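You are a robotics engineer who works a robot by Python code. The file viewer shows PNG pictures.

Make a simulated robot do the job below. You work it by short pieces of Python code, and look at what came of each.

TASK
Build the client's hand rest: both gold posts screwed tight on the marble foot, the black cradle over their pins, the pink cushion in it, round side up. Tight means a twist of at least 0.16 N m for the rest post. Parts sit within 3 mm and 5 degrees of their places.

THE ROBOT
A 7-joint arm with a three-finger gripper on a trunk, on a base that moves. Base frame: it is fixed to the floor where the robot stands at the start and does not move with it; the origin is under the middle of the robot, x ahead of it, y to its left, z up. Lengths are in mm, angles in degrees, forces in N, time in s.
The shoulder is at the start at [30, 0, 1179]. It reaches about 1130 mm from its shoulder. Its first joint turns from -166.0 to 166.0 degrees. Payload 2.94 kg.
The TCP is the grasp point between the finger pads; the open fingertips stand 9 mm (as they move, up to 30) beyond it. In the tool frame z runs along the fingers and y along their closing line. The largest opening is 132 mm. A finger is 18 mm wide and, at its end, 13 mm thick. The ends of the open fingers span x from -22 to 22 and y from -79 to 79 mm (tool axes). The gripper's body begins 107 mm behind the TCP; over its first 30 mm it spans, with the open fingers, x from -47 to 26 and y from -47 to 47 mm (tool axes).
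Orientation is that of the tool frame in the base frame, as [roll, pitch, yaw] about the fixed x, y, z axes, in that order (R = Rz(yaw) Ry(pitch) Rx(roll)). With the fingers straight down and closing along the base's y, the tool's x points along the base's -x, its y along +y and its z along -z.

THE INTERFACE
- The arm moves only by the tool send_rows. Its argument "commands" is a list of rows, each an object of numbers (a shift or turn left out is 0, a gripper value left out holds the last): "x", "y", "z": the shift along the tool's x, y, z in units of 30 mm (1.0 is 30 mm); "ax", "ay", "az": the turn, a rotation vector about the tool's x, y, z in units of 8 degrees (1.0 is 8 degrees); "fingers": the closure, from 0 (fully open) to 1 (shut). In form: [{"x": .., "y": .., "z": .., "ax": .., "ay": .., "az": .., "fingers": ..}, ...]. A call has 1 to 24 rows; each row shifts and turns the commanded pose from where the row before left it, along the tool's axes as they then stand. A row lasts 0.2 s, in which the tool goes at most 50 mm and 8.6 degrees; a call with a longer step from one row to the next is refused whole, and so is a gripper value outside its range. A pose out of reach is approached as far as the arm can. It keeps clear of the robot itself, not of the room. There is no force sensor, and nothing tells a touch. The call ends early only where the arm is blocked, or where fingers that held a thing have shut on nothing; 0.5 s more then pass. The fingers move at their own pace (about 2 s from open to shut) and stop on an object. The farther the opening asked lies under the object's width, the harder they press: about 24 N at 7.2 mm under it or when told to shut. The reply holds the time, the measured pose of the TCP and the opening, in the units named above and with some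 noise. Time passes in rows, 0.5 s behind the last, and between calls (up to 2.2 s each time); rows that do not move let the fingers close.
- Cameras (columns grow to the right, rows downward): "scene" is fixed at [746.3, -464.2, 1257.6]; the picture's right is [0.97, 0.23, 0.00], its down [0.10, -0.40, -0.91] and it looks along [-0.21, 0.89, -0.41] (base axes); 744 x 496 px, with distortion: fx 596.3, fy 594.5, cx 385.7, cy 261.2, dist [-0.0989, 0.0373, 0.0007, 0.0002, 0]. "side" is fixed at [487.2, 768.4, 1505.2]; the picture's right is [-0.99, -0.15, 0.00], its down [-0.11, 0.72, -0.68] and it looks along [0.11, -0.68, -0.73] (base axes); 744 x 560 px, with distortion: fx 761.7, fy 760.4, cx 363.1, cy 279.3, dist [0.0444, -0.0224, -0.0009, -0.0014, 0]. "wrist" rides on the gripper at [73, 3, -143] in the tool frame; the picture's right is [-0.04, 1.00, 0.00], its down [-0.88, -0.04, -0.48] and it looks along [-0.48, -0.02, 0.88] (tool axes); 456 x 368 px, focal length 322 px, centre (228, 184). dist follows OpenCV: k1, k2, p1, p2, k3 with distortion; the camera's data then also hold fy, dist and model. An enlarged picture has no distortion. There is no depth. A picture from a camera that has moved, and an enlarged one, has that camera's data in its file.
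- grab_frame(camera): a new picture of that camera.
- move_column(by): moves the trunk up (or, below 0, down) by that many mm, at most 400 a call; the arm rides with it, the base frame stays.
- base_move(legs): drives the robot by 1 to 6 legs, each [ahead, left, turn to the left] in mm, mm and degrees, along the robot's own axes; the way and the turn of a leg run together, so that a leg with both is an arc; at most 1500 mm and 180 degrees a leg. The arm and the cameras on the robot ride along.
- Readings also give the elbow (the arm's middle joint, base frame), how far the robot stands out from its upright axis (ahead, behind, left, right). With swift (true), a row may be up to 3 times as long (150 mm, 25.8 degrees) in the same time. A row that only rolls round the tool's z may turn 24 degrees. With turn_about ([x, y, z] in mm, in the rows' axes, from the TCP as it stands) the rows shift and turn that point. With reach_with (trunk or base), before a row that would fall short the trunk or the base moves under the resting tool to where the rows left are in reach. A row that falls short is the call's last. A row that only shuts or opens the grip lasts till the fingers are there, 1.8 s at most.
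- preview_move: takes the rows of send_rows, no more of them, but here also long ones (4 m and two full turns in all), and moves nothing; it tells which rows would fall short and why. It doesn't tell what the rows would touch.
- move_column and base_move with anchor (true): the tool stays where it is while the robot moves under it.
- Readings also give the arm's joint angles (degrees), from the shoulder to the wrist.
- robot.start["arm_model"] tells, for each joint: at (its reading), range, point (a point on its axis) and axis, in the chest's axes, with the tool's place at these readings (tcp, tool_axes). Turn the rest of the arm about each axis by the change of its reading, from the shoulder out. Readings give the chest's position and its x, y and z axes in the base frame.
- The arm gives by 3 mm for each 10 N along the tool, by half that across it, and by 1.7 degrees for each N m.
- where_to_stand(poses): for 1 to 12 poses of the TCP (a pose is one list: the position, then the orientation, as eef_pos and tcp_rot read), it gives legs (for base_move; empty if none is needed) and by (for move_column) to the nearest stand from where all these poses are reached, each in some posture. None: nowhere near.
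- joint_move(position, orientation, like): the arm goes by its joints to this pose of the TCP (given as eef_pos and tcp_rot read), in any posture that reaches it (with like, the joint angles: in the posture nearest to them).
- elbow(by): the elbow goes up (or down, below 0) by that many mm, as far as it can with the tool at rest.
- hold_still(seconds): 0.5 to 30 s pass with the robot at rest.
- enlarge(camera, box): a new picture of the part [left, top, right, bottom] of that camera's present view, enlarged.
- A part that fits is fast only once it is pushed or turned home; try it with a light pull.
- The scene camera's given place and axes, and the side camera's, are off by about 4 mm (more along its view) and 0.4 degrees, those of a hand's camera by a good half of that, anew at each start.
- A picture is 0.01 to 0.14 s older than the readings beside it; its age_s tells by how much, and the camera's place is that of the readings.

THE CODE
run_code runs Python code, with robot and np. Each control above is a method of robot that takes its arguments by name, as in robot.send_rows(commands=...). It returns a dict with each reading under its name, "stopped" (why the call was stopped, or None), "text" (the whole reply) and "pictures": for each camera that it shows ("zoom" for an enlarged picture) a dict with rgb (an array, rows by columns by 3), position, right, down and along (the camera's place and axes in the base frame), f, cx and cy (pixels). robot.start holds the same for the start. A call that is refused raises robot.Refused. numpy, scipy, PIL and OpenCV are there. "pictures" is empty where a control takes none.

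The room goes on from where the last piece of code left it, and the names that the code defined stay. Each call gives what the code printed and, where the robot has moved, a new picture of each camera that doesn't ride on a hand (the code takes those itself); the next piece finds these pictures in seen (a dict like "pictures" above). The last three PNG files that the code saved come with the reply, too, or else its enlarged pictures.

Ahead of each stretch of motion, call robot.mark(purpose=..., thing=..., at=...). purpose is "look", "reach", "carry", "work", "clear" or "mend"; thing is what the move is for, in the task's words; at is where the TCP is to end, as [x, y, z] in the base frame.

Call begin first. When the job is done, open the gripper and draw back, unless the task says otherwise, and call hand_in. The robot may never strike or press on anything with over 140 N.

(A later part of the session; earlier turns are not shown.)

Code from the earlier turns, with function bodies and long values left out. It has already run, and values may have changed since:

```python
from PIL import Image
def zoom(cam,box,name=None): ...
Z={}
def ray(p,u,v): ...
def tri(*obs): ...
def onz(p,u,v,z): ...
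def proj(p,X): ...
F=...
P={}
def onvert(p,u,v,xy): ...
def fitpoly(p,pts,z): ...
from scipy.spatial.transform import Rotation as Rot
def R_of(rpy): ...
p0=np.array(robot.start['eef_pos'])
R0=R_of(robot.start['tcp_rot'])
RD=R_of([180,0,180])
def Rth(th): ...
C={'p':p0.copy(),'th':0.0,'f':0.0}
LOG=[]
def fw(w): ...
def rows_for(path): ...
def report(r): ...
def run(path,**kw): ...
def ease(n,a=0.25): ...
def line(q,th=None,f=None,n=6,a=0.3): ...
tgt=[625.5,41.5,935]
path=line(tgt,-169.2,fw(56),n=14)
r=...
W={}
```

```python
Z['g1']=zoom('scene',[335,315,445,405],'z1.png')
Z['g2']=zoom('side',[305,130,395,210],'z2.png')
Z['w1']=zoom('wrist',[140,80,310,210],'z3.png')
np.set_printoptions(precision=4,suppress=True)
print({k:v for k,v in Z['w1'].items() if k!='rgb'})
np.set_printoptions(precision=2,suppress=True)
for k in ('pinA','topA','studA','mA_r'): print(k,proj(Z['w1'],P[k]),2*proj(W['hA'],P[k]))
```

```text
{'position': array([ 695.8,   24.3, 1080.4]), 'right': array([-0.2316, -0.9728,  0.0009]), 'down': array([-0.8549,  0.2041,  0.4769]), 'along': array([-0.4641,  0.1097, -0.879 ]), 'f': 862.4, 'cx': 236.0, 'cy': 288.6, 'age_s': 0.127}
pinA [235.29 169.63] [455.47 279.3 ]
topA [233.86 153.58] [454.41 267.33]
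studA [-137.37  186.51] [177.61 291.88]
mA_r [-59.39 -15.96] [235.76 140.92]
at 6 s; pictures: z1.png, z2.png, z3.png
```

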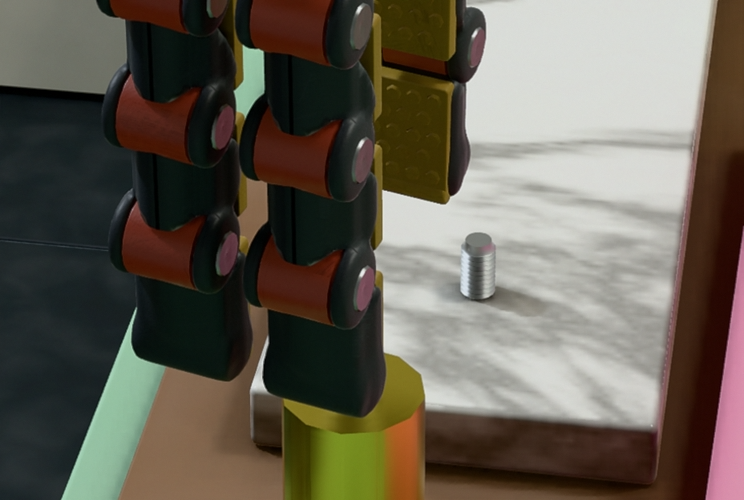

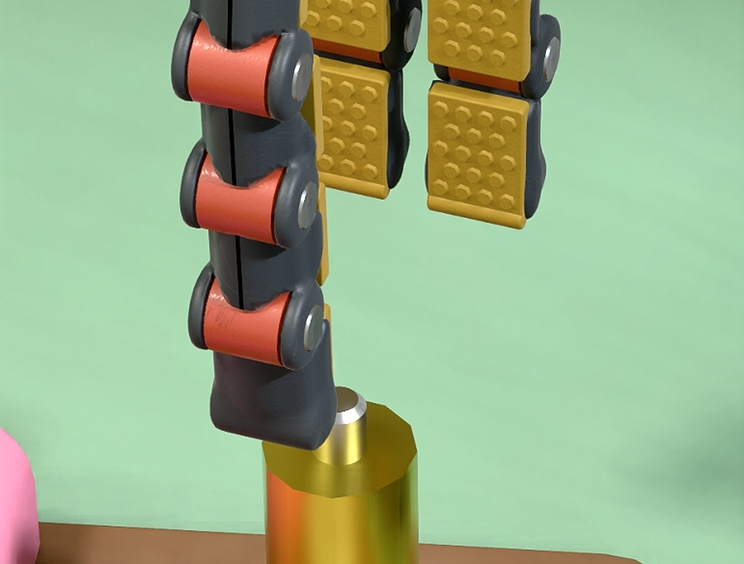

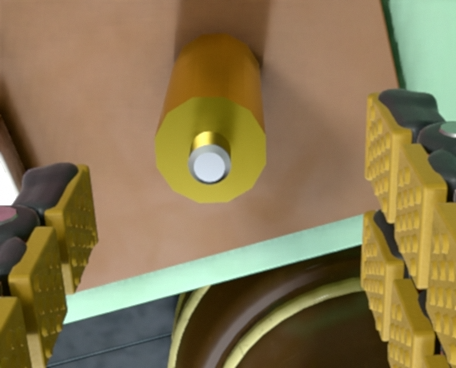

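```python
from scipy.optimize import least_squares
# wrist nominal mount from given data
def camR(p): return np.c_[p['right'],p['down'],p['along']]
POSE={'s0':(np.array([524.8,55.4,1058.2]),Rth(0)),'h1':(np.array([624.7,41.0,936.4]),Rth(-169.15))}
for k,p in (('s0',Z['w0']),('h1',Z['w1'])):
    print(POSE[k][1].T@(p['position']-POSE[k][0]),Rot.from_matrix(POSE[k][1].T@camR(p)).as_euler('xyz',degrees=True))
Rm0=Rot.from_matrix([POSE['s0'][1].T@camR(Z['w0']),POSE['h1'][1].T@camR(Z['w1'])]).mean().as_matrix(); tm0=np.array([73,3,-143.])
OBS=[]  # (pic, cam, pose, point, u, v, sigma_px)
def camname(p): 
    return 'scene' if abs(p['position'][1]+464.2)<0.01 else 'side' if abs(p['position'][1]-768.4)<0.01 else 'wrist'
for k,o in F.items():
    for a,u,v in o: OBS.append((a,None,k,u,v,1.2))
for k,u,v in (('pinA',111,156),('topA',111.5,151),('holeA',246.5,287),('mA_l',210,52),('mA_r',216,173),('cA_r',191,326)): OBS.append(('w0','s0',k,u,v,1.5))
for k,u,v in (('pinA',209.3,165.5),('topA',211,149.5)): OBS.append(('w1','h1',k,u,v,1))
Z['whA']=W['hA']
for k,u,v in (('studA',158/2,287/2),('mA_r',223/2,135/2)): OBS.append(('whA','h1',k,u,v,1))
# finger points: (x, side, dz-from-tip flag)
for x,u,v in ((22,405,172),(4,490,179),(-4,529,181),(-22,616,188)): OBS.append(('f1','s0',(x,1,0),u,v,2.5))
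for x,u,v in ((22,400,49),(4,488,54),(-4,526,57),(-22,615,62)): OBS.append(('f1','s0',(x,1,1),u,v,2.5))
OBS+= [('f3','s0',(-9,-1,0),324,404,5),('f3','s0',(-9,-1,1),342,135,5)]
for pt,u,v in (((-4,1,0),427,208),((-22,1,0),523,229),((4,1,0),387,199),((-4,1,1),429,87),((-22,1,1),526,105),((4,1,1),388,78)): OBS.append(('g2','h1',pt,u,v,2.5))
OBS+=[('g1','h1',(9,-1,0),446,204,2.5),('g1','h1',(9,-1,1),448,90,2.5)]
for pt,u,v in (((9,-1,0),89,167),((-9,-1,0),98,240),((22,1,0),368,95),((4,1,0),365,175),((-4,1,0),364,213),((-22,1,0),362,280)): OBS.append(('w1','h1',pt,u,v,3))
WID={'s0':(132,9,0.5),'h1':(57.5,28,3)}
def corr(p,d):
    R=Rot.from_rotvec(np.radians(d[3:])).as_matrix();q=dict(p)
    q['position']=p['position']+d[:3]
    for a in('right','down','along'): q[a]=R@p[a]
    return q
def wcam(p,pose,d):
    q=dict(p);R=pose[1]@Rot.from_rotvec(np.radians(d[3:])).as_matrix()@Rm0
    q['position']=pose[0]+pose[1]@(tm0+d[:3]);q['right'],q['down'],q['along']=R.T
    return q
LEVEL=[('pinA','pinB'),('topA','topB'),('studA','studB'),('mA_l','mA_r','mB_l','mB_r'),('holeA','holeB'),('cA_l','cA_r','cB_l','cB_r')]
def BA(verbose=False):
    pk=list(P);sk=list(POSE)
    def unpack(x):
        cam={'scene':x[0:6],'side':x[6:12],'wrist':x[12:18]};L=x[18];i=19
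        ps={};ex={}
        for k in sk:
            d=x[i:i+8];i+=8;ex[k]=d
            ps[k]=(POSE[k][0]+d[:3],Rot.from_rotvec(np.radians(d[3:6])).as_matrix()@POSE[k][1])
        pts={k:x[i+3*j:i+3*j+3] for j,k in enumerate(pk)}
        return cam,L,ps,ex,pts
    def res(x,show=False):
        cam,L,ps,ex,pts=unpack(x);r=[]
        for c,s in(('scene',(3.5,.3)),('side',(3.5,.3)),('wrist',(2,.25))): r+=list(cam[c][:3]/s[0])+list(cam[c][3:]/s[1])
        for k in sk: r+=list(ex[k][:3]/0.7)+list(ex[k][3:6]/0.12)+[ex[k][6]/0.7,ex[k][7]/WID[k][2]]
        for a,s,pt,u,v,sg in OBS:
            c=camname(Z[a]);q=wcam(Z[a],ps[s],cam[c]) if c=='wrist' else corr(Z[a],cam[c])
            X=pts[pt] if isinstance(pt,str) else ps[s][0]+ps[s][1]@np.array([pt[0],pt[1]*(WID[s][0]+ex[s][6])/2,WID[s][1]+ex[s][7]-L*pt[2]])
            e=(proj(q,X)-[u,v]);r+=list(e/sg)
            if show and np.abs(e/sg).max()>1.2: print(a,pt,e)
        for g in LEVEL:
            z=np.array([pts[k][2] for k in g]);r+=list((z-z.mean())/0.2)
        return np.array(r)
    x0=np.r_[np.zeros(18),27,np.zeros(8*len(sk)),np.concatenate([P[k] for k in pk])]
    s=least_squares(res,x0,loss='soft_l1');res(s.x,verbose)
    return unpack(s.x)
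CAM,Lp,PS,EX,PT=BA(True)
print(CAM,Lp,EX)
for k in PT: print(k,PT[k])
for k in PS: print(k,PS[k][0])
```

```text
[  71.5    3.5 -143.1] [-28.3    0.03  92.46]
[  72.97    3.02 -144.  ] [-28.48   0.05  92.54]
w0 pinA [0.08 2.81]
w0 holeA [-0.21 -1.82]
w0 mA_l [1.17 4.53]
whA studA [1.35 0.39]
whA mA_r [-1.59  0.35]
g2 (-22, 1, 1) [-1.6   4.49]
g2 (4, 1, 1) [-3.5   1.32]
{'scene': array([-0.82,  2.82,  0.47, -0.01,  0.14, -0.13]), 'side': array([-0.36,  1.1 , -0.4 ,  0.15, -0.22,  0.07]), 'wrist': array([-1.42,  1.23, -0.16,  0.  , -0.12, -0.2 ])} 25.902362983598785 {'s0': array([ 0.12, -0.08,  0.06, -0.01,  0.03,  0.  ,  0.02, -0.03]), 'h1': array([-0.07, -0.05, -0.07,  0.03,  0.  ,  0.  ,  0.89,  1.54])}
pinA [626.09  45.5  887.8 ]
pinB [599.64 443.53 887.8 ]
studA [628.5 160.5 836.8]
studB [617.23 329.98 836.76]
mA_l [586.92 113.42 821.98]
mA_r [676.42 119.7  822.04]
mB_l [569.37 370.72 822.04]
mB_r [658.74 377.62 821.95]
holeA [789.17 149.33 818.85]
holeB [777.85 318.69 818.89]
cA_l [759.49  97.63 827.4 ]
cA_r [825.2  102.44 827.55]
cB_l [741.52 365.66 827.44]
cB_r [807.25 370.39 827.44]
topA [626.17  45.52 876.59]
topB [599.57 443.86 876.65]
s0 [ 524.92   55.32 1058.26]
h1 [624.63  40.95 936.33]
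at 6 s; pictures: none, as the robot has not moved
```

```python
OFF=PS['h1'][0]-C['p'];print(OFF)
g=np.array([626.15,45.5,876.0])
robot.mark(purpose='reach',thing='gold post (right one)',at=list(g))
q=g-OFF
s=ease(6,0.35);sx=np.minimum(1,s*2)
path=[(np.r_[C['p'][:2]+(q-C['p'])[:2]*b,C['p'][2]+(q-C['p'])[2]*a],C['th'],fw(56-10*a)) for a,b in zip(s,sx)]
path+=[(q,C['th'],fw(18))]
r=run(path)
Z['g3']=zoom('scene',[330,360,450,460],'z1.png')
Z['g4']=zoom('side',[295,165,400,250],'z2.png')
Z['w2']=zoom('wrist',[140,90,310,220],'z3.png')
print(Z['w2']['position']-Rth(C['th'])@tm0)
```

```text
[-0.87 -0.55  1.33]
t 8.0 stopped None pos [626.4, 46.9, 875.3] cmd [627.02  46.05 874.67] th -169.2 roterr [-0.2 -0.2 -0. ] w 27.4 J [-4.4, 29.0, 28.7, 86.7, -0.2, 35.5, -164.6]
[627.16  46.53 875.9 ]
at 8 s; pictures: scene, side, z1.png, z2.png, z3.png
```

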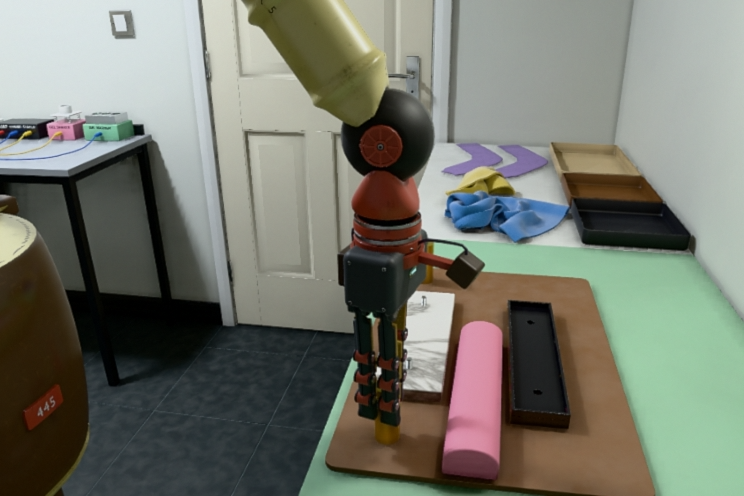

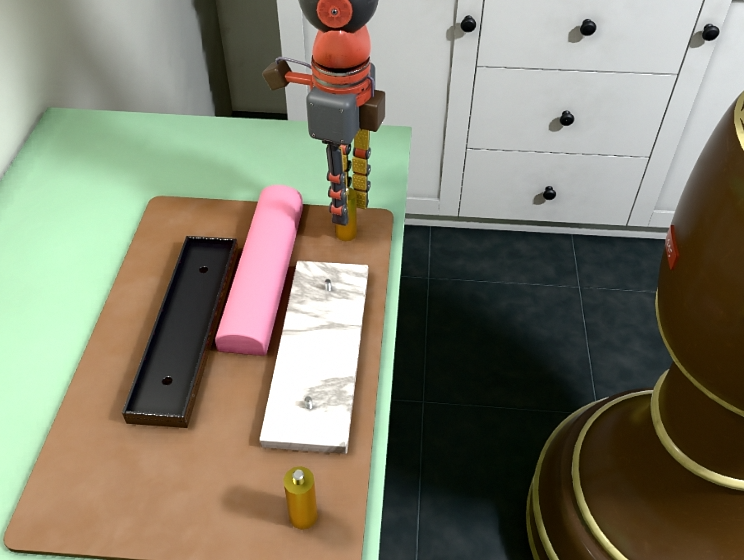

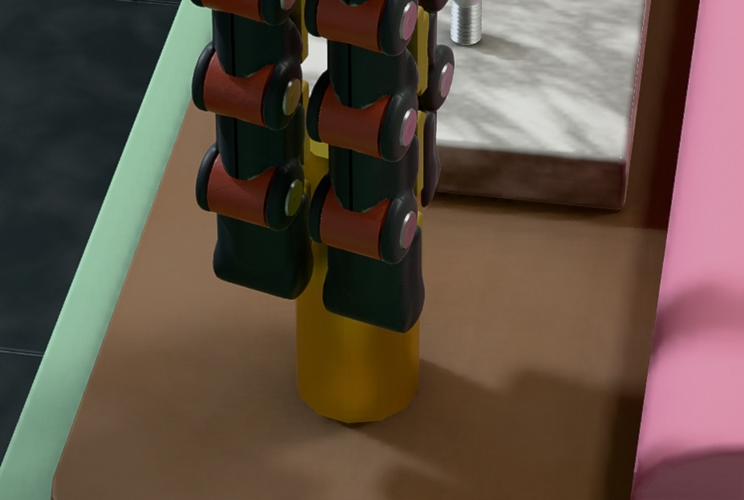

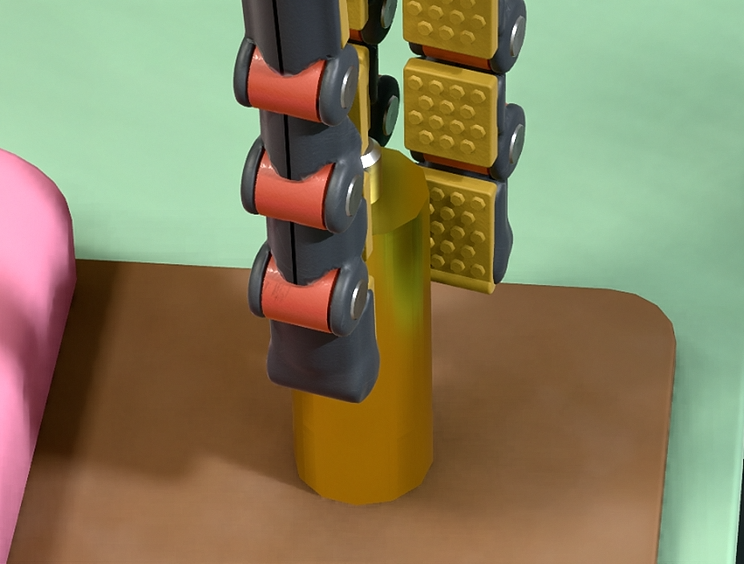

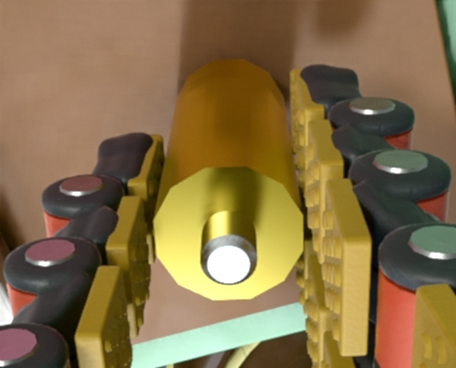

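```python
from scipy.special import comb
def bez(pts,th=None,f=None,n=10,a=0.3,fs=(0,1),ts=(0,1)):
    pts=np.array([C['p']]+[np.array(p,float) for p in pts]);m=len(pts)-1
    u=np.linspace(0,1,400);B=np.array([comb(m,i)*u**i*(1-u)**(m-i) for i in range(m+1)]).T@pts
    L=np.r_[0,np.cumsum(np.linalg.norm(np.diff(B,axis=0),axis=1))];L/=L[-1]
    th=C['th'] if th is None else th;f=C['f'] if f is None else f
    cl=lambda s,w:float(np.clip((s-w[0])/(w[1]-w[0]),0,1))
    return [(np.array([np.interp(s,L,B[:,j]) for j in range(3)]),C['th']+(th-C['th'])*cl(s,ts),C['f']+(f-C['f'])*cl(s,fs)) for s in ease(n,a)]
a0=C['p'].copy();d=PT['studA']-PT['topA'];d[2]=0
b0=a0+d+[-0.6,-0.6,37]
path=bez([a0+[0,0,55],b0+[0,0,20],b0],n=9)
for p in path: print(p[0]-a0)
robot.mark(purpose='carry',thing='gold post (right one)',at=list(b0-[0,0,12]))
r=run(path)
Z['g5']=zoom('scene',[360,300,460,385],'z1.png')
Z['g6']=zoom('side',[280,225,380,305],'z2.png')
Z['w3']=zoom('wrist',[140,90,310,220],'z3.png')
print(Z['w3']['position']-Rth(C['th'])@tm0)
```

```text
[0.   0.22 4.14]
[ 0.06  3.73 16.02]
[ 0.26 17.35 31.42]
[ 0.56 37.26 41.54]
[ 0.89 58.99 46.92]
[ 1.23 81.32 48.6 ]
[  1.54 101.89  46.27]
[  1.71 112.87  40.77]
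[  1.73 114.39  37.  ]
t 10.2 stopped None pos [629.4, 158.7, 912.4] cmd [628.75 160.44 911.67] th -169.2 roterr [-0.2 -0.2 -0. ] w 27.4 J [-14.8, 28.4, 26.3, 84.4, -0.2, 40.8, -154.2]
[629.76 161.13 914.9 ]
at 10 s; pictures: scene, side, z1.png, z2.png, z3.png
```

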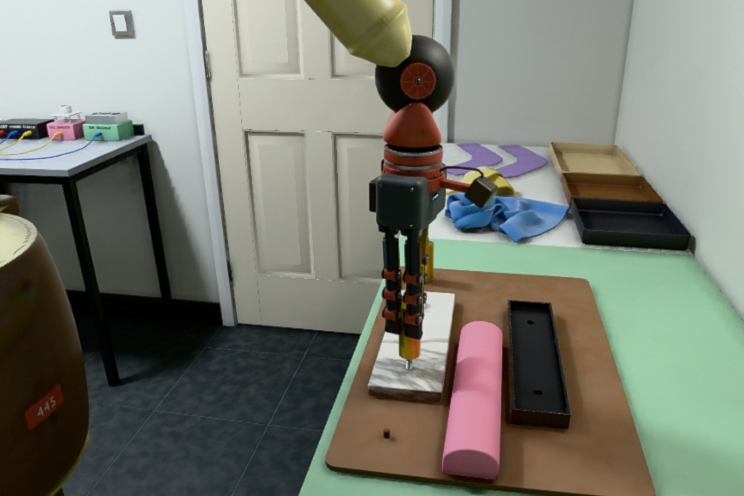

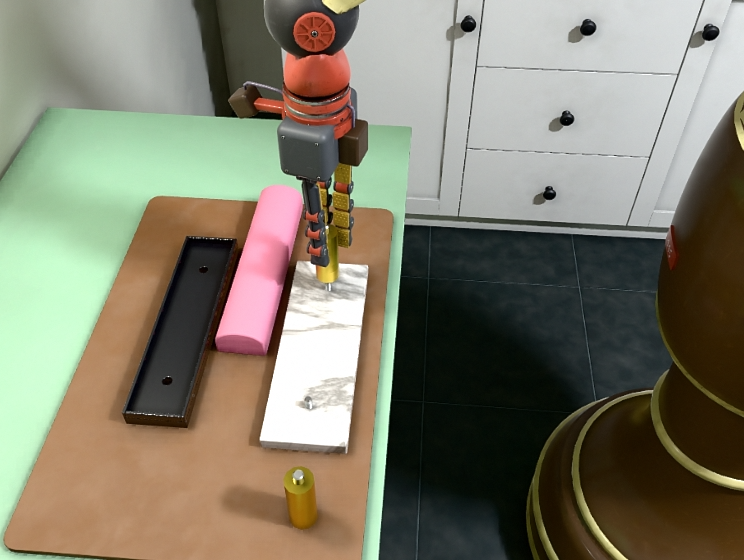

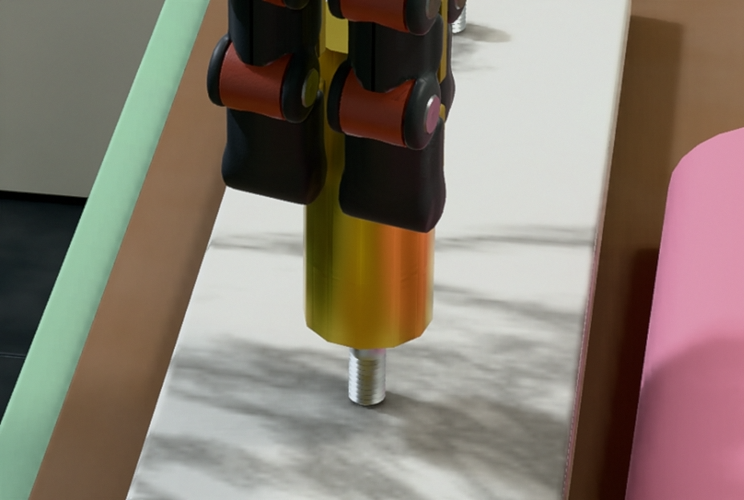

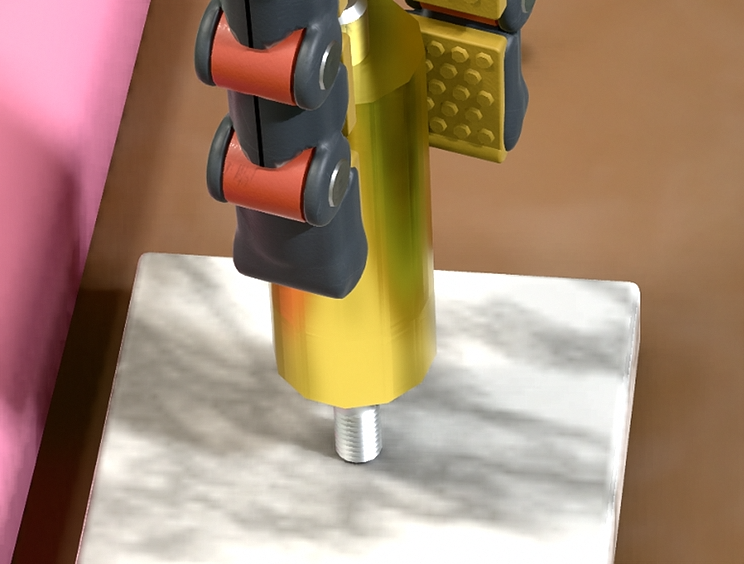

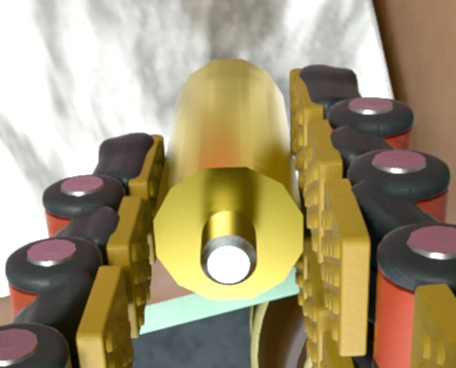

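```python
Z['b1']=zoom('scene',[386,338,432,374],'z1.png')
Z['b2']=zoom('side',[305,262,350,296],'z2.png')
Z['peg']=zoom('scene',[366,420,406,446],'z3.png')
```

```text
at 10 s; pictures: z1.png, z2.png, z3.png
```

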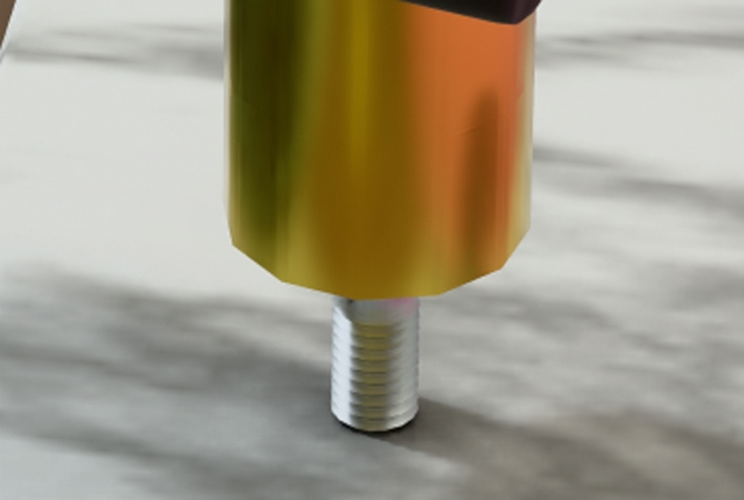

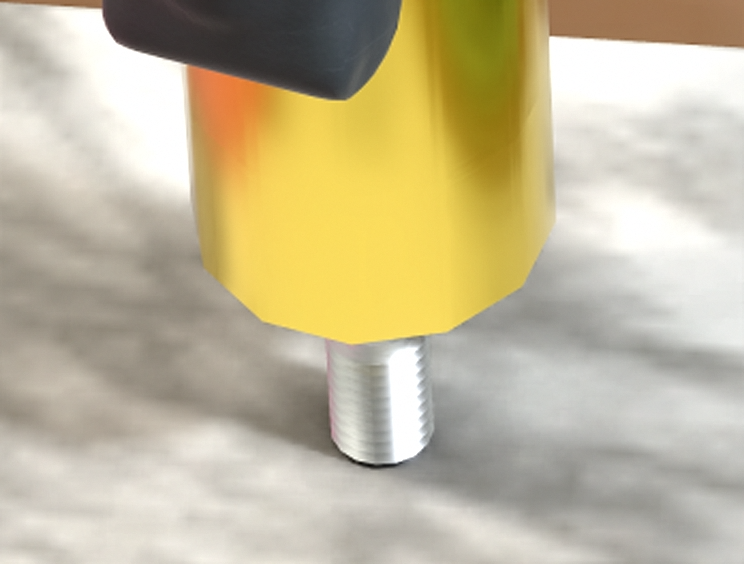

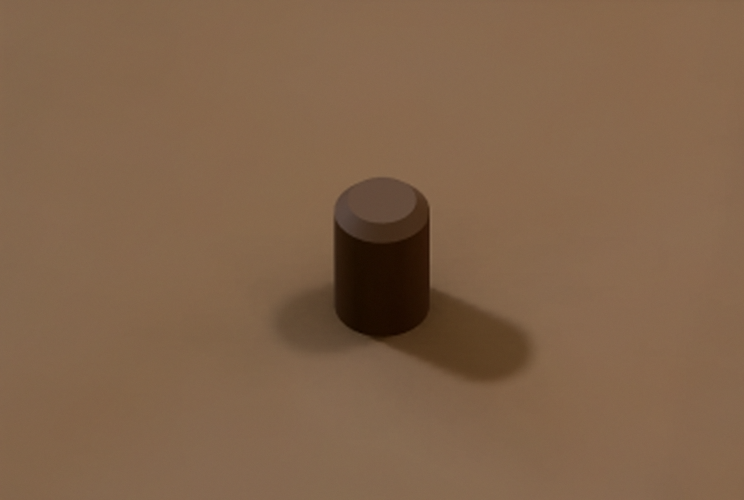

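```python
def cz(k): 
    p=Z[k] if isinstance(k,str) else k
    return corr(p,CAM[camname(p)])
def fitrim(obs,x0,ph0=4):
    def res(x):
        a=np.radians(x[3]+30*np.arange(12));V=x[:3]+14.0*np.c_[np.cos(a),np.sin(a),0*a];r=[]
        for k,pts in obs:
            q=cz(k);U=np.array([proj(q,v) for v in V])
            for pt in pts:
                d=U-pt;r+=list(d[np.argmin((d**2).sum(1))])
        return np.array(r)
    best=min((least_squares(res,np.r_[x0,ph0+d]) for d in(0,10,20)),key=lambda s:s.cost)
    return best.x,np.abs(best.fun).max()
print(fitrim([('b1',[(232,245),(282,281),(358,300),(438,295),(501,269),(529,229)]),('b2',[(203,266),(263,321),(354,344),(449,332),(524,286),(556,220)])],[628.5,160.5,843]))
print(tri((cz('sA'),403,60),(cz('dA'),310.5,457.5)))
# post in the tool frame from the wrist camera
def wtool(k): return wcam(Z[k],(np.zeros(3),np.eye(3)),CAM['wrist'])
q=wtool('w3')
for zz in (-1,-0.5,0): print(onz(q,228.5,233,zz),onz(q,228.5,264,zz-11.2))
print('pegtop',onz(cz('peg'),382.5,200,818.6))
```

```text
(array([628.8 , 158.53, 845.37,  33.82]), np.float64(2.713574008674641))
(array([628.45, 160.35, 836.8 ]), [0.26, 0.26])
[ 0.5   0.08 -1.  ] [  0.11   0.14 -12.2 ]
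[ 0.25  0.07 -0.5 ] [ -0.16   0.13 -11.7 ]
[-0.    0.05  0.  ] [ -0.44   0.11 -11.2 ]
pegtop [626.68  42.9  818.6 ]
at 10 s; pictures: none, as the robot has not moved
```

```python
r=run(line(C['p']+[-0.35,1.8,-7],n=3))
def rimpics(bs=[386,338,432,376],bd=[305,262,350,298]):
    Z['b1']=zoom('scene',bs,'z1.png');Z['b2']=zoom('side',bd,'z2.png')
rimpics()
```

```text
t 11.1 stopped None pos [629.8, 162.8, 905.7] cmd [628.4  162.24 904.67] th -169.2 roterr [-0.3 -0.2 -0. ] w 27.4 J [-15.1, 29.0, 26.5, 84.2, -0.2, 40.3, -153.9]
at 11 s; pictures: scene, side, z1.png, z2.png
```

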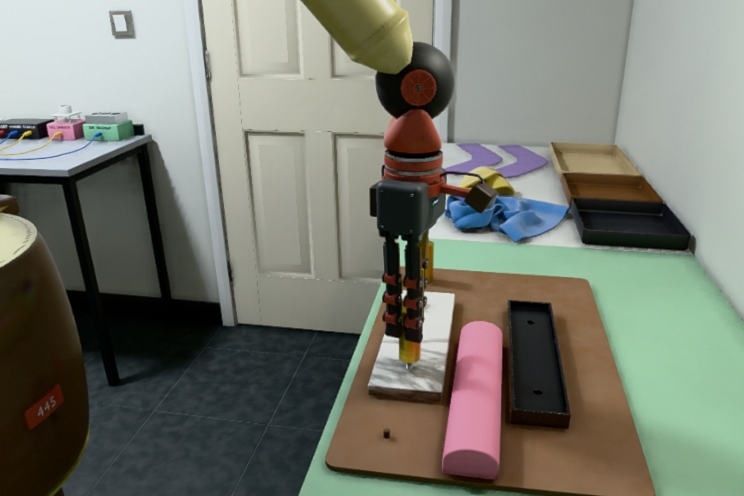

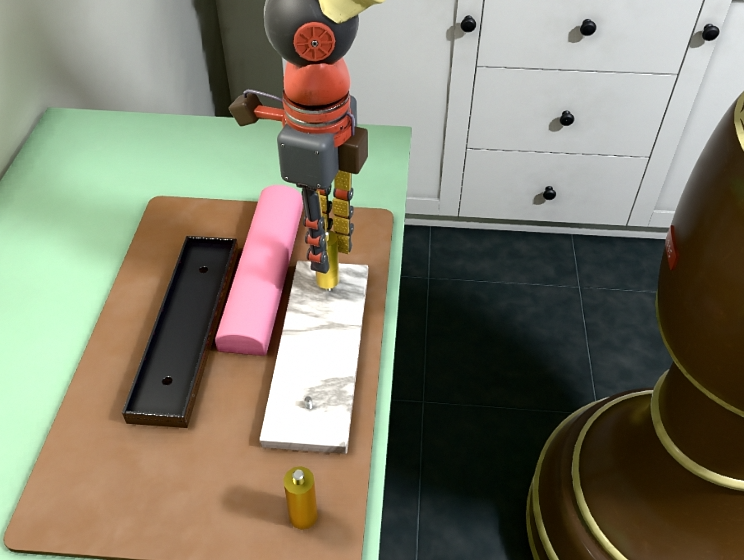

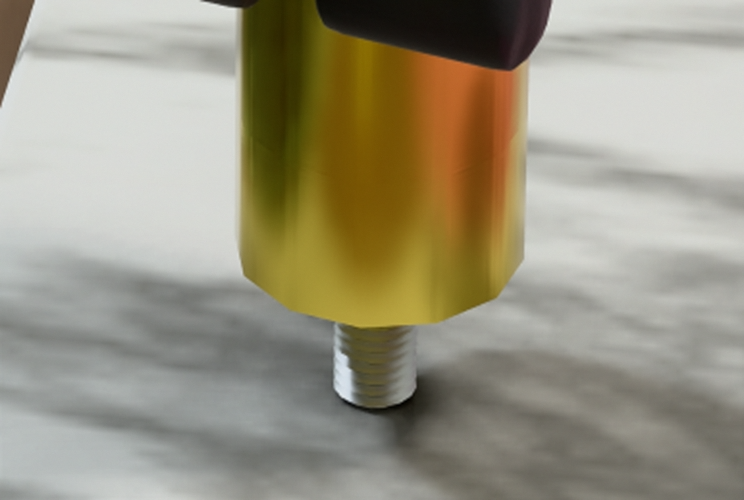

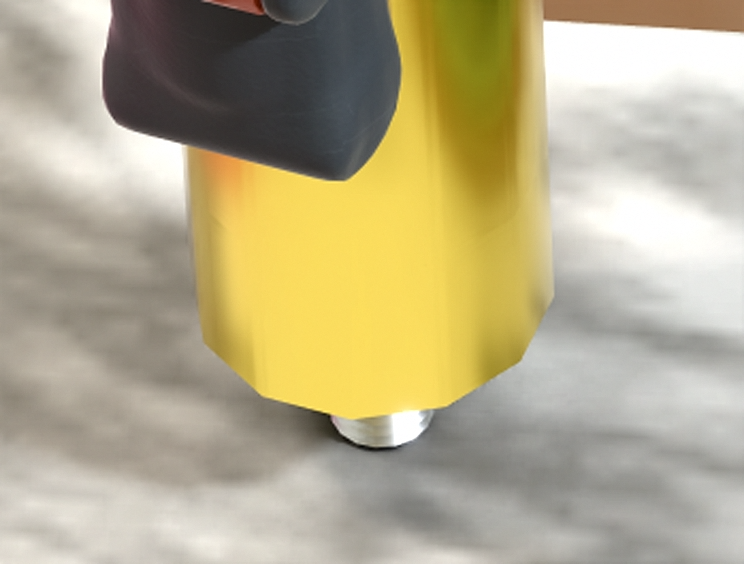

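```python
from scipy.ndimage import map_coordinates,gaussian_filter
print(fitrim([('b1',[(243,275),(290,309),(360,328),(436,324),(495,299),(523,260)]),('b2',[(204,342),(264,396),(354,419),(448,407),(521,361),(553,296)])],[628.5,160.5,838]))
def edgepts(k,x0):
    q=cz(k);im=Z[k]['rgb'].astype(float)
    sat=gaussian_filter((im[...,:2].max(2)-im[...,2])/(im.max(2)+15),1.0)
    v=q['position']-x0;az=np.arctan2(v[1],v[0]);out=[]
    for a in az+np.radians(np.arange(-78,79,3)):
        rr=np.linspace(9,20,221);U=np.array([proj(q,x0+r*np.array([np.cos(a),np.sin(a),0])) for r in rr])
        s=map_coordinates(sat,[U[:,1],U[:,0]],order=1,mode='nearest');g=s[4:]-s[:-4];i=np.argmin(g)
        if g[i]<-0.08: out.append(U[i+2])
    return np.array(out)
def autorim(x0,keys=('b1','b2')):
    x0=np.array(x0,float)
    for it in range(2):
        E=[(cz(k),edgepts(k,x0)) for k in keys]
        RY=[(q['position'],np.array([ray(q,u,v)[1] for u,v in e])) for q,e in E]
        def res(x):
            r=[]
            for o,D in RY:
                X=(o+D*((x[2]-o[2])/D[:,2])[:,None])[:,:2]-x[:2]
                a=np.radians((np.degrees(np.arctan2(X[:,1],X[:,0]))-x[3])%30-15)
                r+=list(np.hypot(*X.T)*np.cos(a)-14*np.cos(np.radians(15)))
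            return np.array(r)
        b=min((least_squares(res,np.r_[x0,d],loss='cauchy',f_scale=0.08) for d in(0,7,15,22)),key=lambda s:s.cost);x0=b.x[:3]
    return x0,round(b.x[3]%30,1),round(float(np.median(np.abs(b.fun))),3),[len(e) for q,e in E]
print(autorim([628.5,160.5,838]))
```

```text
(array([628.53, 161.55, 838.43,  33.75]), np.float64(3.538696823829355))
(array([628.81, 161.56, 838.37]), np.float64(4.5), 0.077, [51, 53])
at 11 s; pictures: none, as the robot has not moved
```

```python
r=run(line(C['p']+[-0.15,-0.7,-7],n=4))
rimpics([386,342,432,380],[305,266,350,302])
print(autorim([628.5,160.5,833]))
Z['w4']=zoom('wrist',[140,90,310,220],'z3.png')
```

```text
t 12.3 stopped None pos [628.6, 160.7, 898.6] cmd [628.25 161.54 897.67] th -169.2 roterr [-0.2 -0.1 -0. ] w 27.4 J [-15.0, 29.4, 26.9, 84.1, -0.2, 39.4, -154.0]
(array([628.6 , 159.94, 830.45]), np.float64(3.7), 0.069, [49, 53])
at 12 s; pictures: scene, side, z1.png, z2.png, z3.png
```

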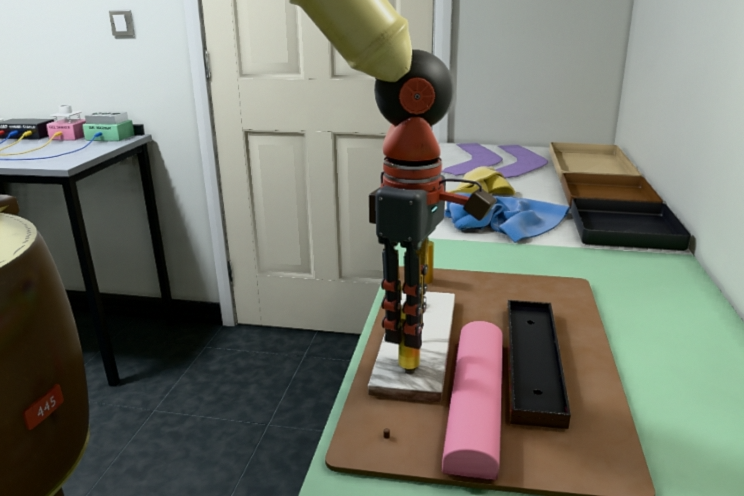

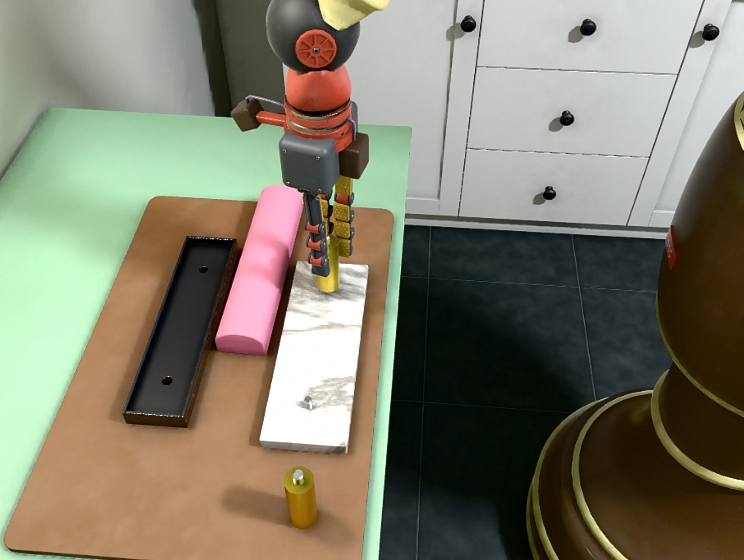

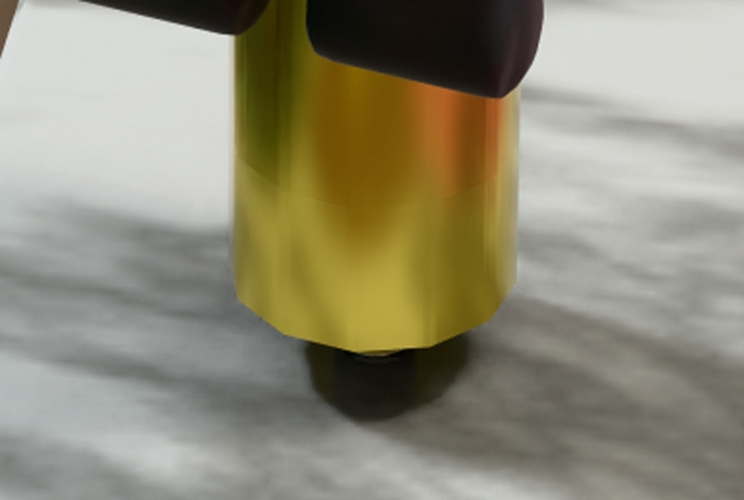

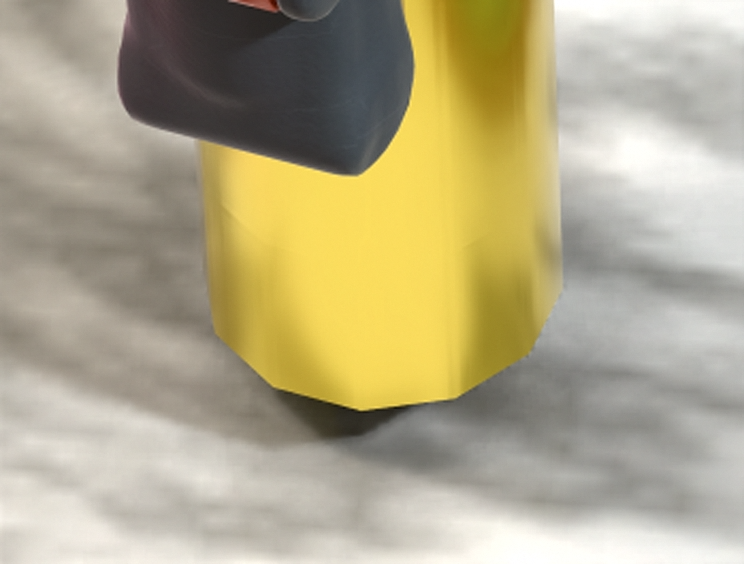

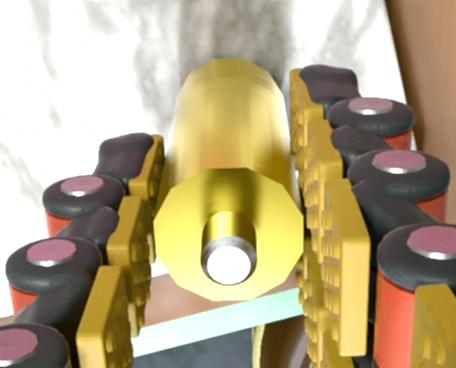

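```python
r=run(line(C['p']+[0,0.15,-6.5],n=3))
rimpics([386,345,432,383],[305,268,350,304])
print(autorim([628.5,160.5,825]))
Z['w4']=zoom('wrist',[140,90,310,220],'z3.png')
```

```text
t 13.2 stopped None pos [628.4, 160.6, 897.5] cmd [628.25 161.69 891.17] th -169.2 roterr [-0.2 -0.2 -0. ] w 27.4 J [-14.9, 29.9, 26.9, 83.8, 0.0, 39.5, -154.2]
(array([628.09, 160.16, 827.59]), np.float64(3.0), 0.091, [44, 53])
at 13 s; pictures: scene, side, z1.png, z2.png, z3.png
```

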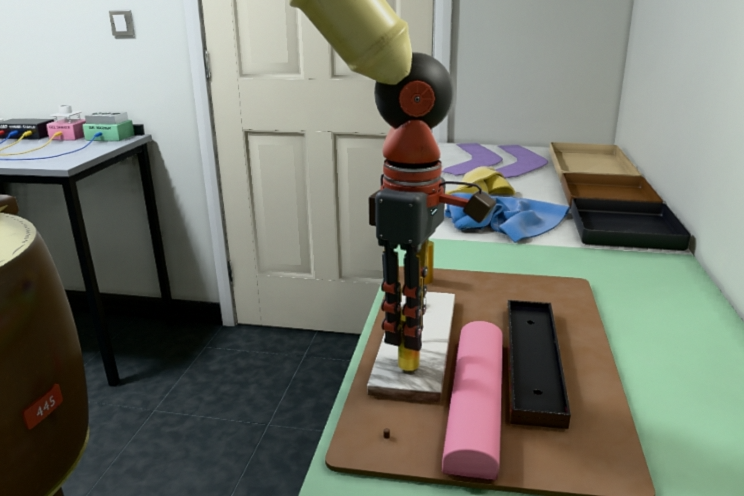

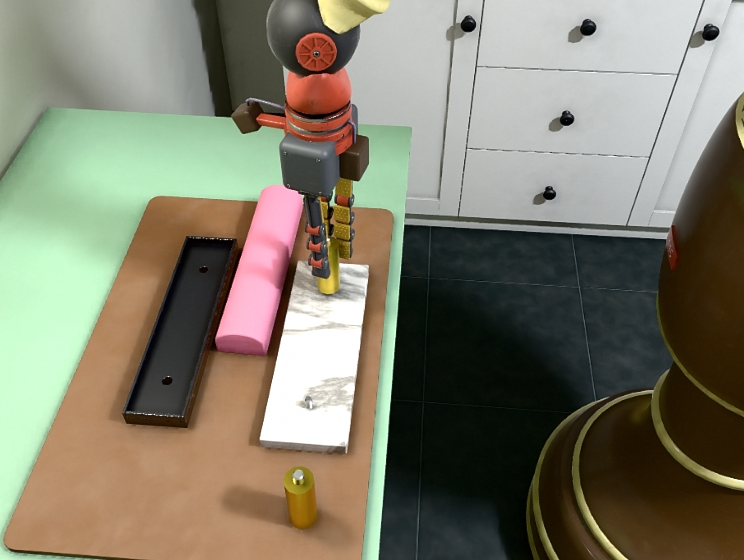

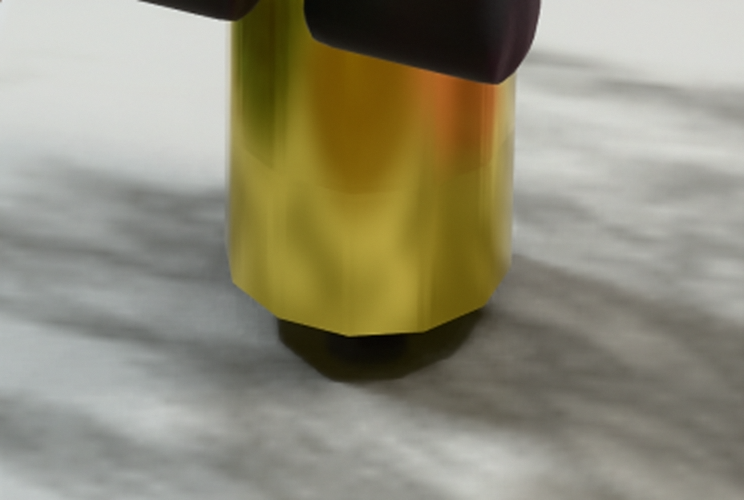

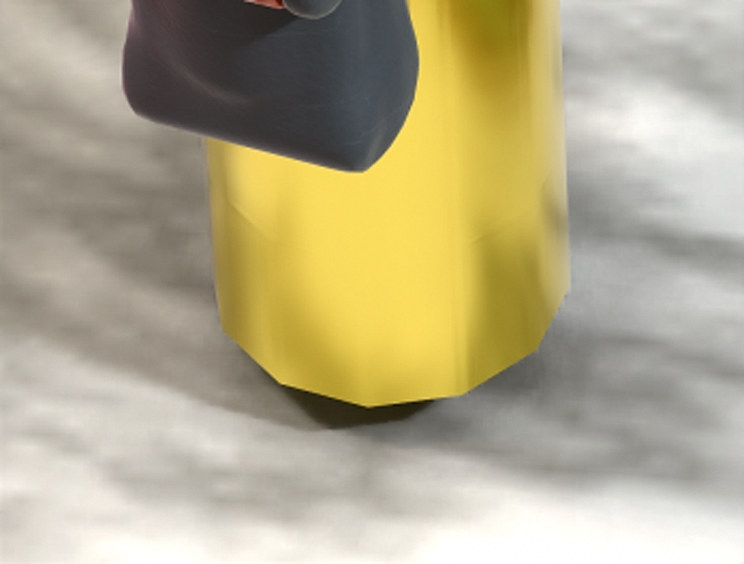

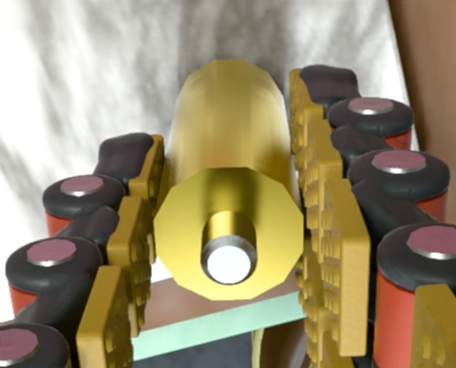

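```python
def turn(d,dz=0,f=None,step=23.5,n=None):
    n=n or int(np.ceil(abs(d)/step))+1
    v=np.ones(n)
    if n>2: v[0]=v[-1]=0.5
    s=np.cumsum(v)/v.sum();f=C['f'] if f is None else f
    return [(C['p']+[0,0,dz*a],C['th']+d*a,f) for a in s]
robot.mark(purpose='work',thing='gold post (right one)',at=[628.5,160.4,893])
r=run(turn(150))
rimpics([386,345,432,383],[305,268,350,304])
print(autorim([628.5,160.5,826]))
Z['w4']=zoom('wrist',[140,90,310,220],'z3.png')
```

```text
t 15.2 stopped None pos [630.4, 159.5, 896.5] cmd [628.25 161.69 891.17] th -19.2 roterr [ 0.   0.2 -0.1] w 27.4 J [-14.9, 29.5, 27.6, 83.3, 0.0, 39.4, -4.4]
(array([628.15, 160.17, 827.16]), np.float64(4.6), 0.126, [45, 53])
at 15 s; pictures: scene, side, z1.png, z2.png, z3.png
```

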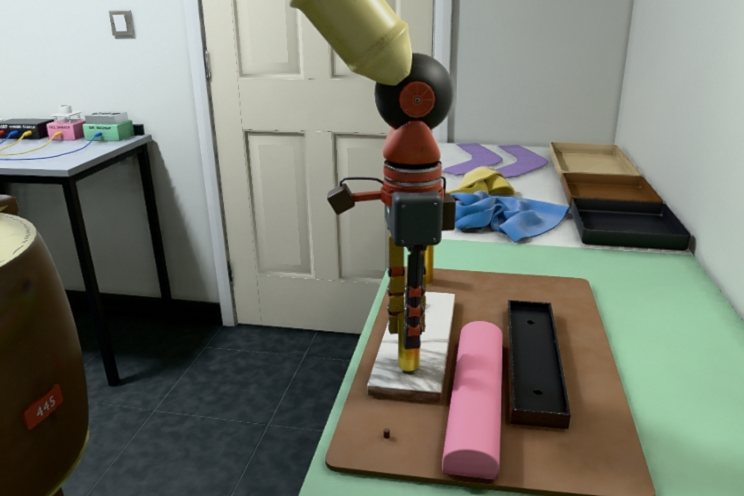

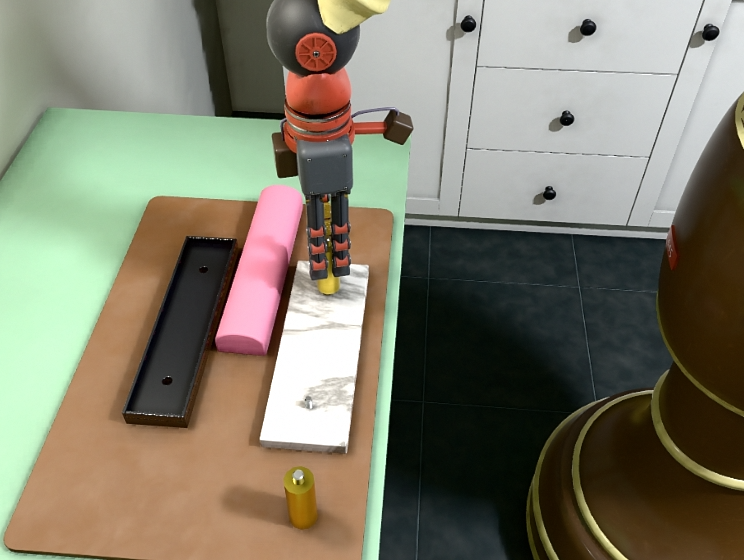

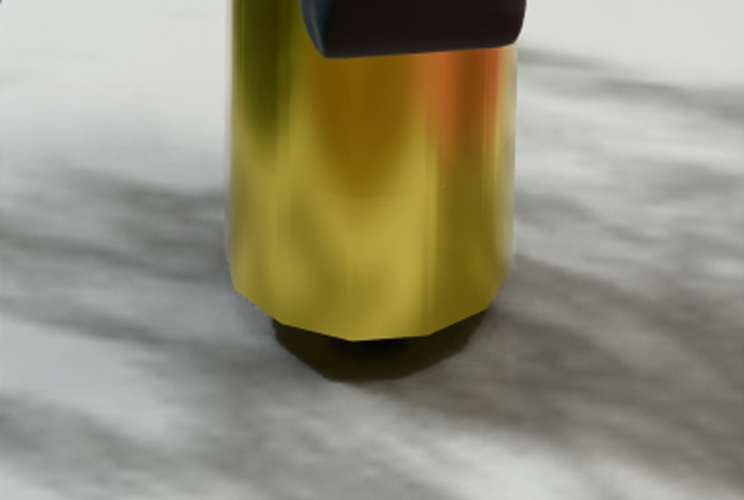

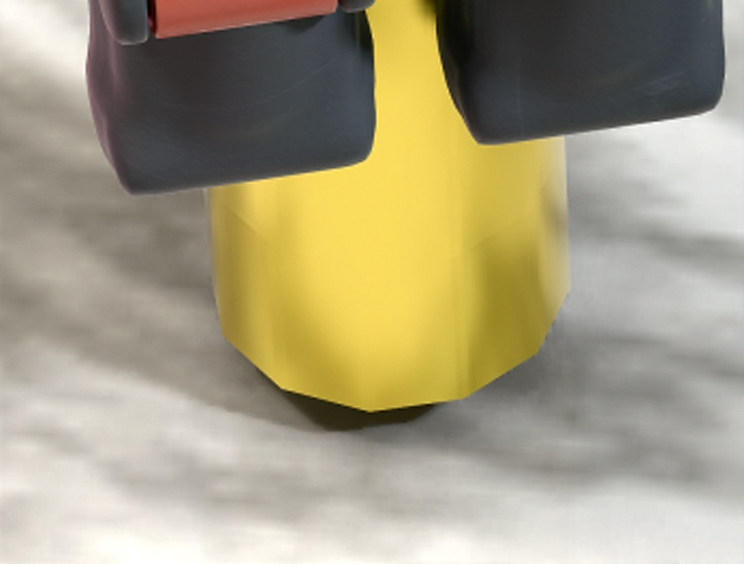

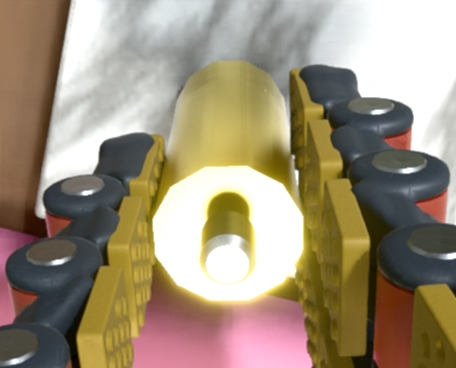

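```python
r=run(turn(169));print(r['text'])
rimpics([386,345,432,383],[305,268,350,304])
print(autorim([628.5,160.5,826]))
Z['w4']=zoom('wrist',[140,90,310,220],'z3.png')
```

```text
t 17.5 stopped None pos [629.5, 160.3, 895.1] cmd [628.25 161.69 891.17] th 149.8 roterr [ 0.3 -0.2 -0.2] w 27.4 J [-14.8, 29.3, 28.2, 82.9, 0.5, 39.6, 164.0]
t: 17.5
eef_pos: [629.5, 160.3, 895.1]
tcp_rot: [-179.7, 0.2, 30.4]
gripper_width: 27.4
joint angles: [-14.8, 29.3, 28.2, 82.9, 0.5, 39.6, 164.0]
elbow: [338.8, 84.4, 1458.9]
joints allow a turn about the tool's z of: [0.0, -330.0]
trunk travel left (down, up): [-242.0, 298.0]
robot x, y, heading: [-0.9, -0.5, -0.0]
stands out: [719.0, 270.0, 305.0, 270.0]
chest position: [5.3, 3.6, 1177.7]
chest axes: [[1.0, 0.0001, -0.0044], [-0.0001, 1.0, -0.0021], [0.0044, 0.0021, 1.0]]
(array([628.12, 160.3 , 826.52]), np.float64(13.6), 0.11, [44, 53])
at 17 s; pictures: scene, side, z1.png, z2.png, z3.png
```

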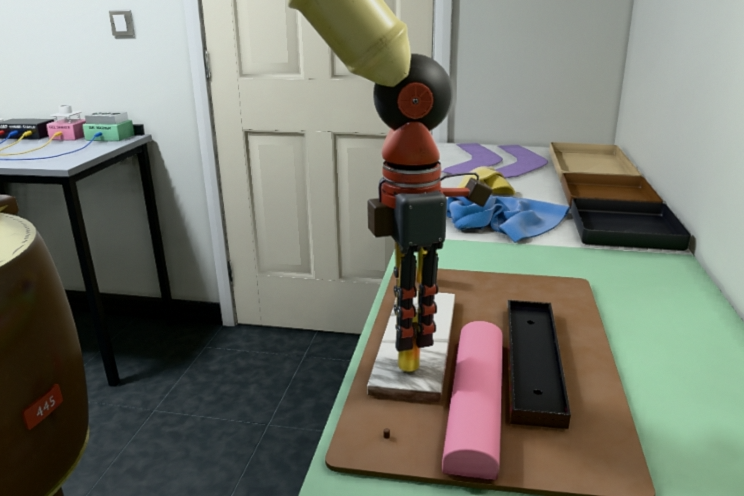

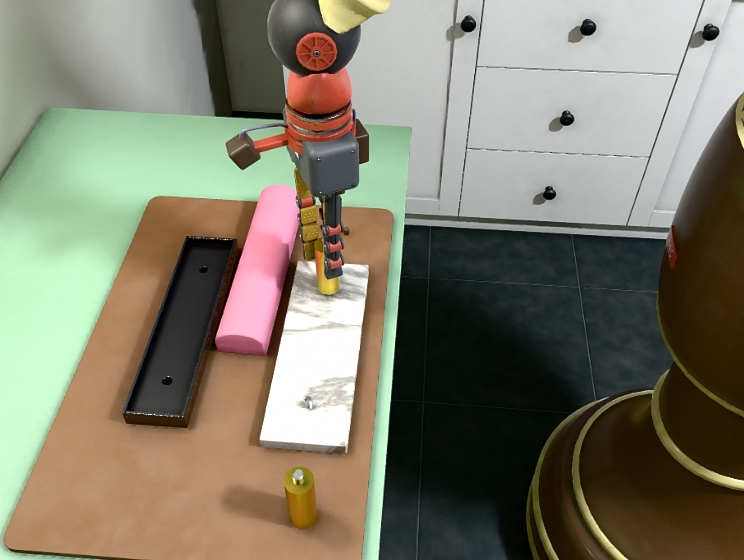

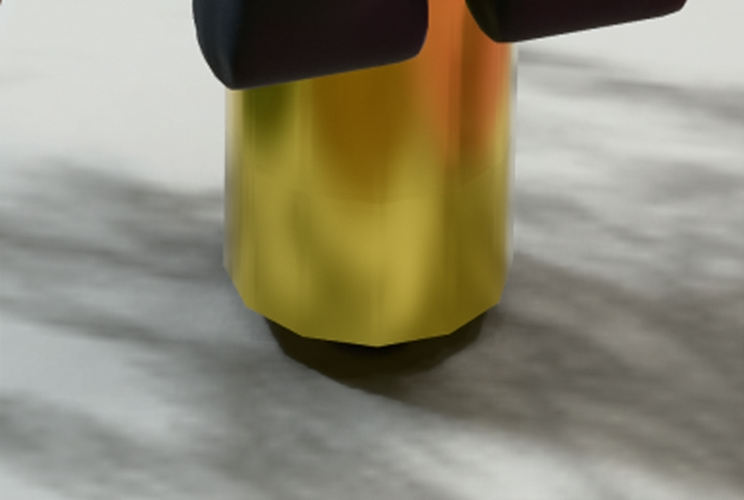

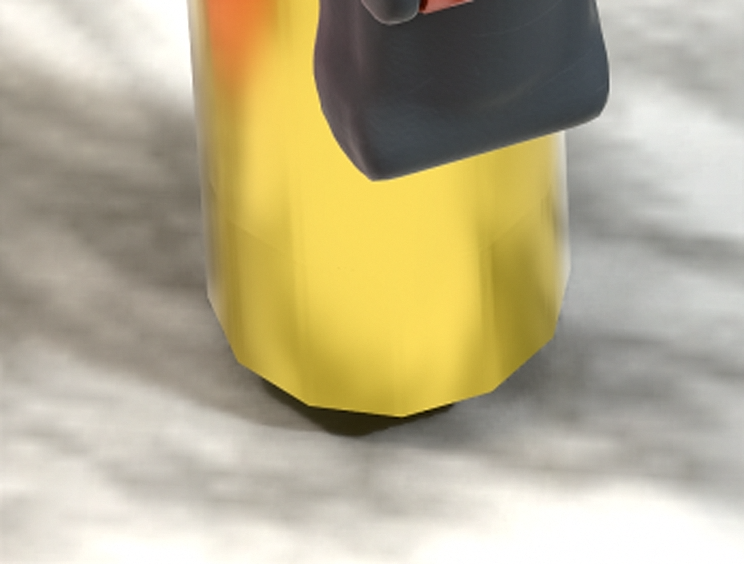

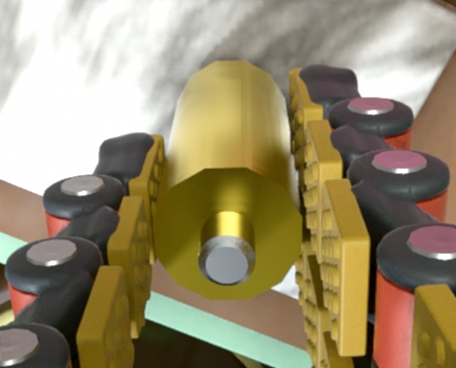

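```python
def seq(*fs):
    # build one path from several steps, each computed from the end of the one before
    save=dict(C);path=[]
    for f in fs:
        p=f();path+=p;C['p']=np.array(p[-1][0],float);C['th']=p[-1][1];C['f']=p[-1][2]
    C.update(save);return path
grip=lambda w:[(C['p'].copy(),C['th'],fw(w))]
shift=lambda d:[(C['p']+d,C['th'],C['f'])]
r=run(seq(lambda:[(C['p']+[0,0,2.5],C['th'],C['f'])],lambda:grip(42),lambda:turn(-330,step=23.7)))
rimpics([386,345,432,383],[305,268,350,304])
print(autorim([628.5,160.5,826]))
Z['w4']=zoom('wrist',[140,90,310,220],'z3.png')
```

```text
t 21.7 stopped None pos [629.9, 160.5, 895.2] cmd [628.25 161.69 893.67] th -180.2 roterr [-0.1 -0.4 -0.2] w 42.3 J [-14.9, 28.7, 29.2, 82.3, 0.1, 39.8, -165.6]
(array([628.03, 160.31, 826.47]), np.float64(12.4), 0.127, [44, 53])
at 22 s; pictures: scene, side, z1.png, z2.png, z3.png
```

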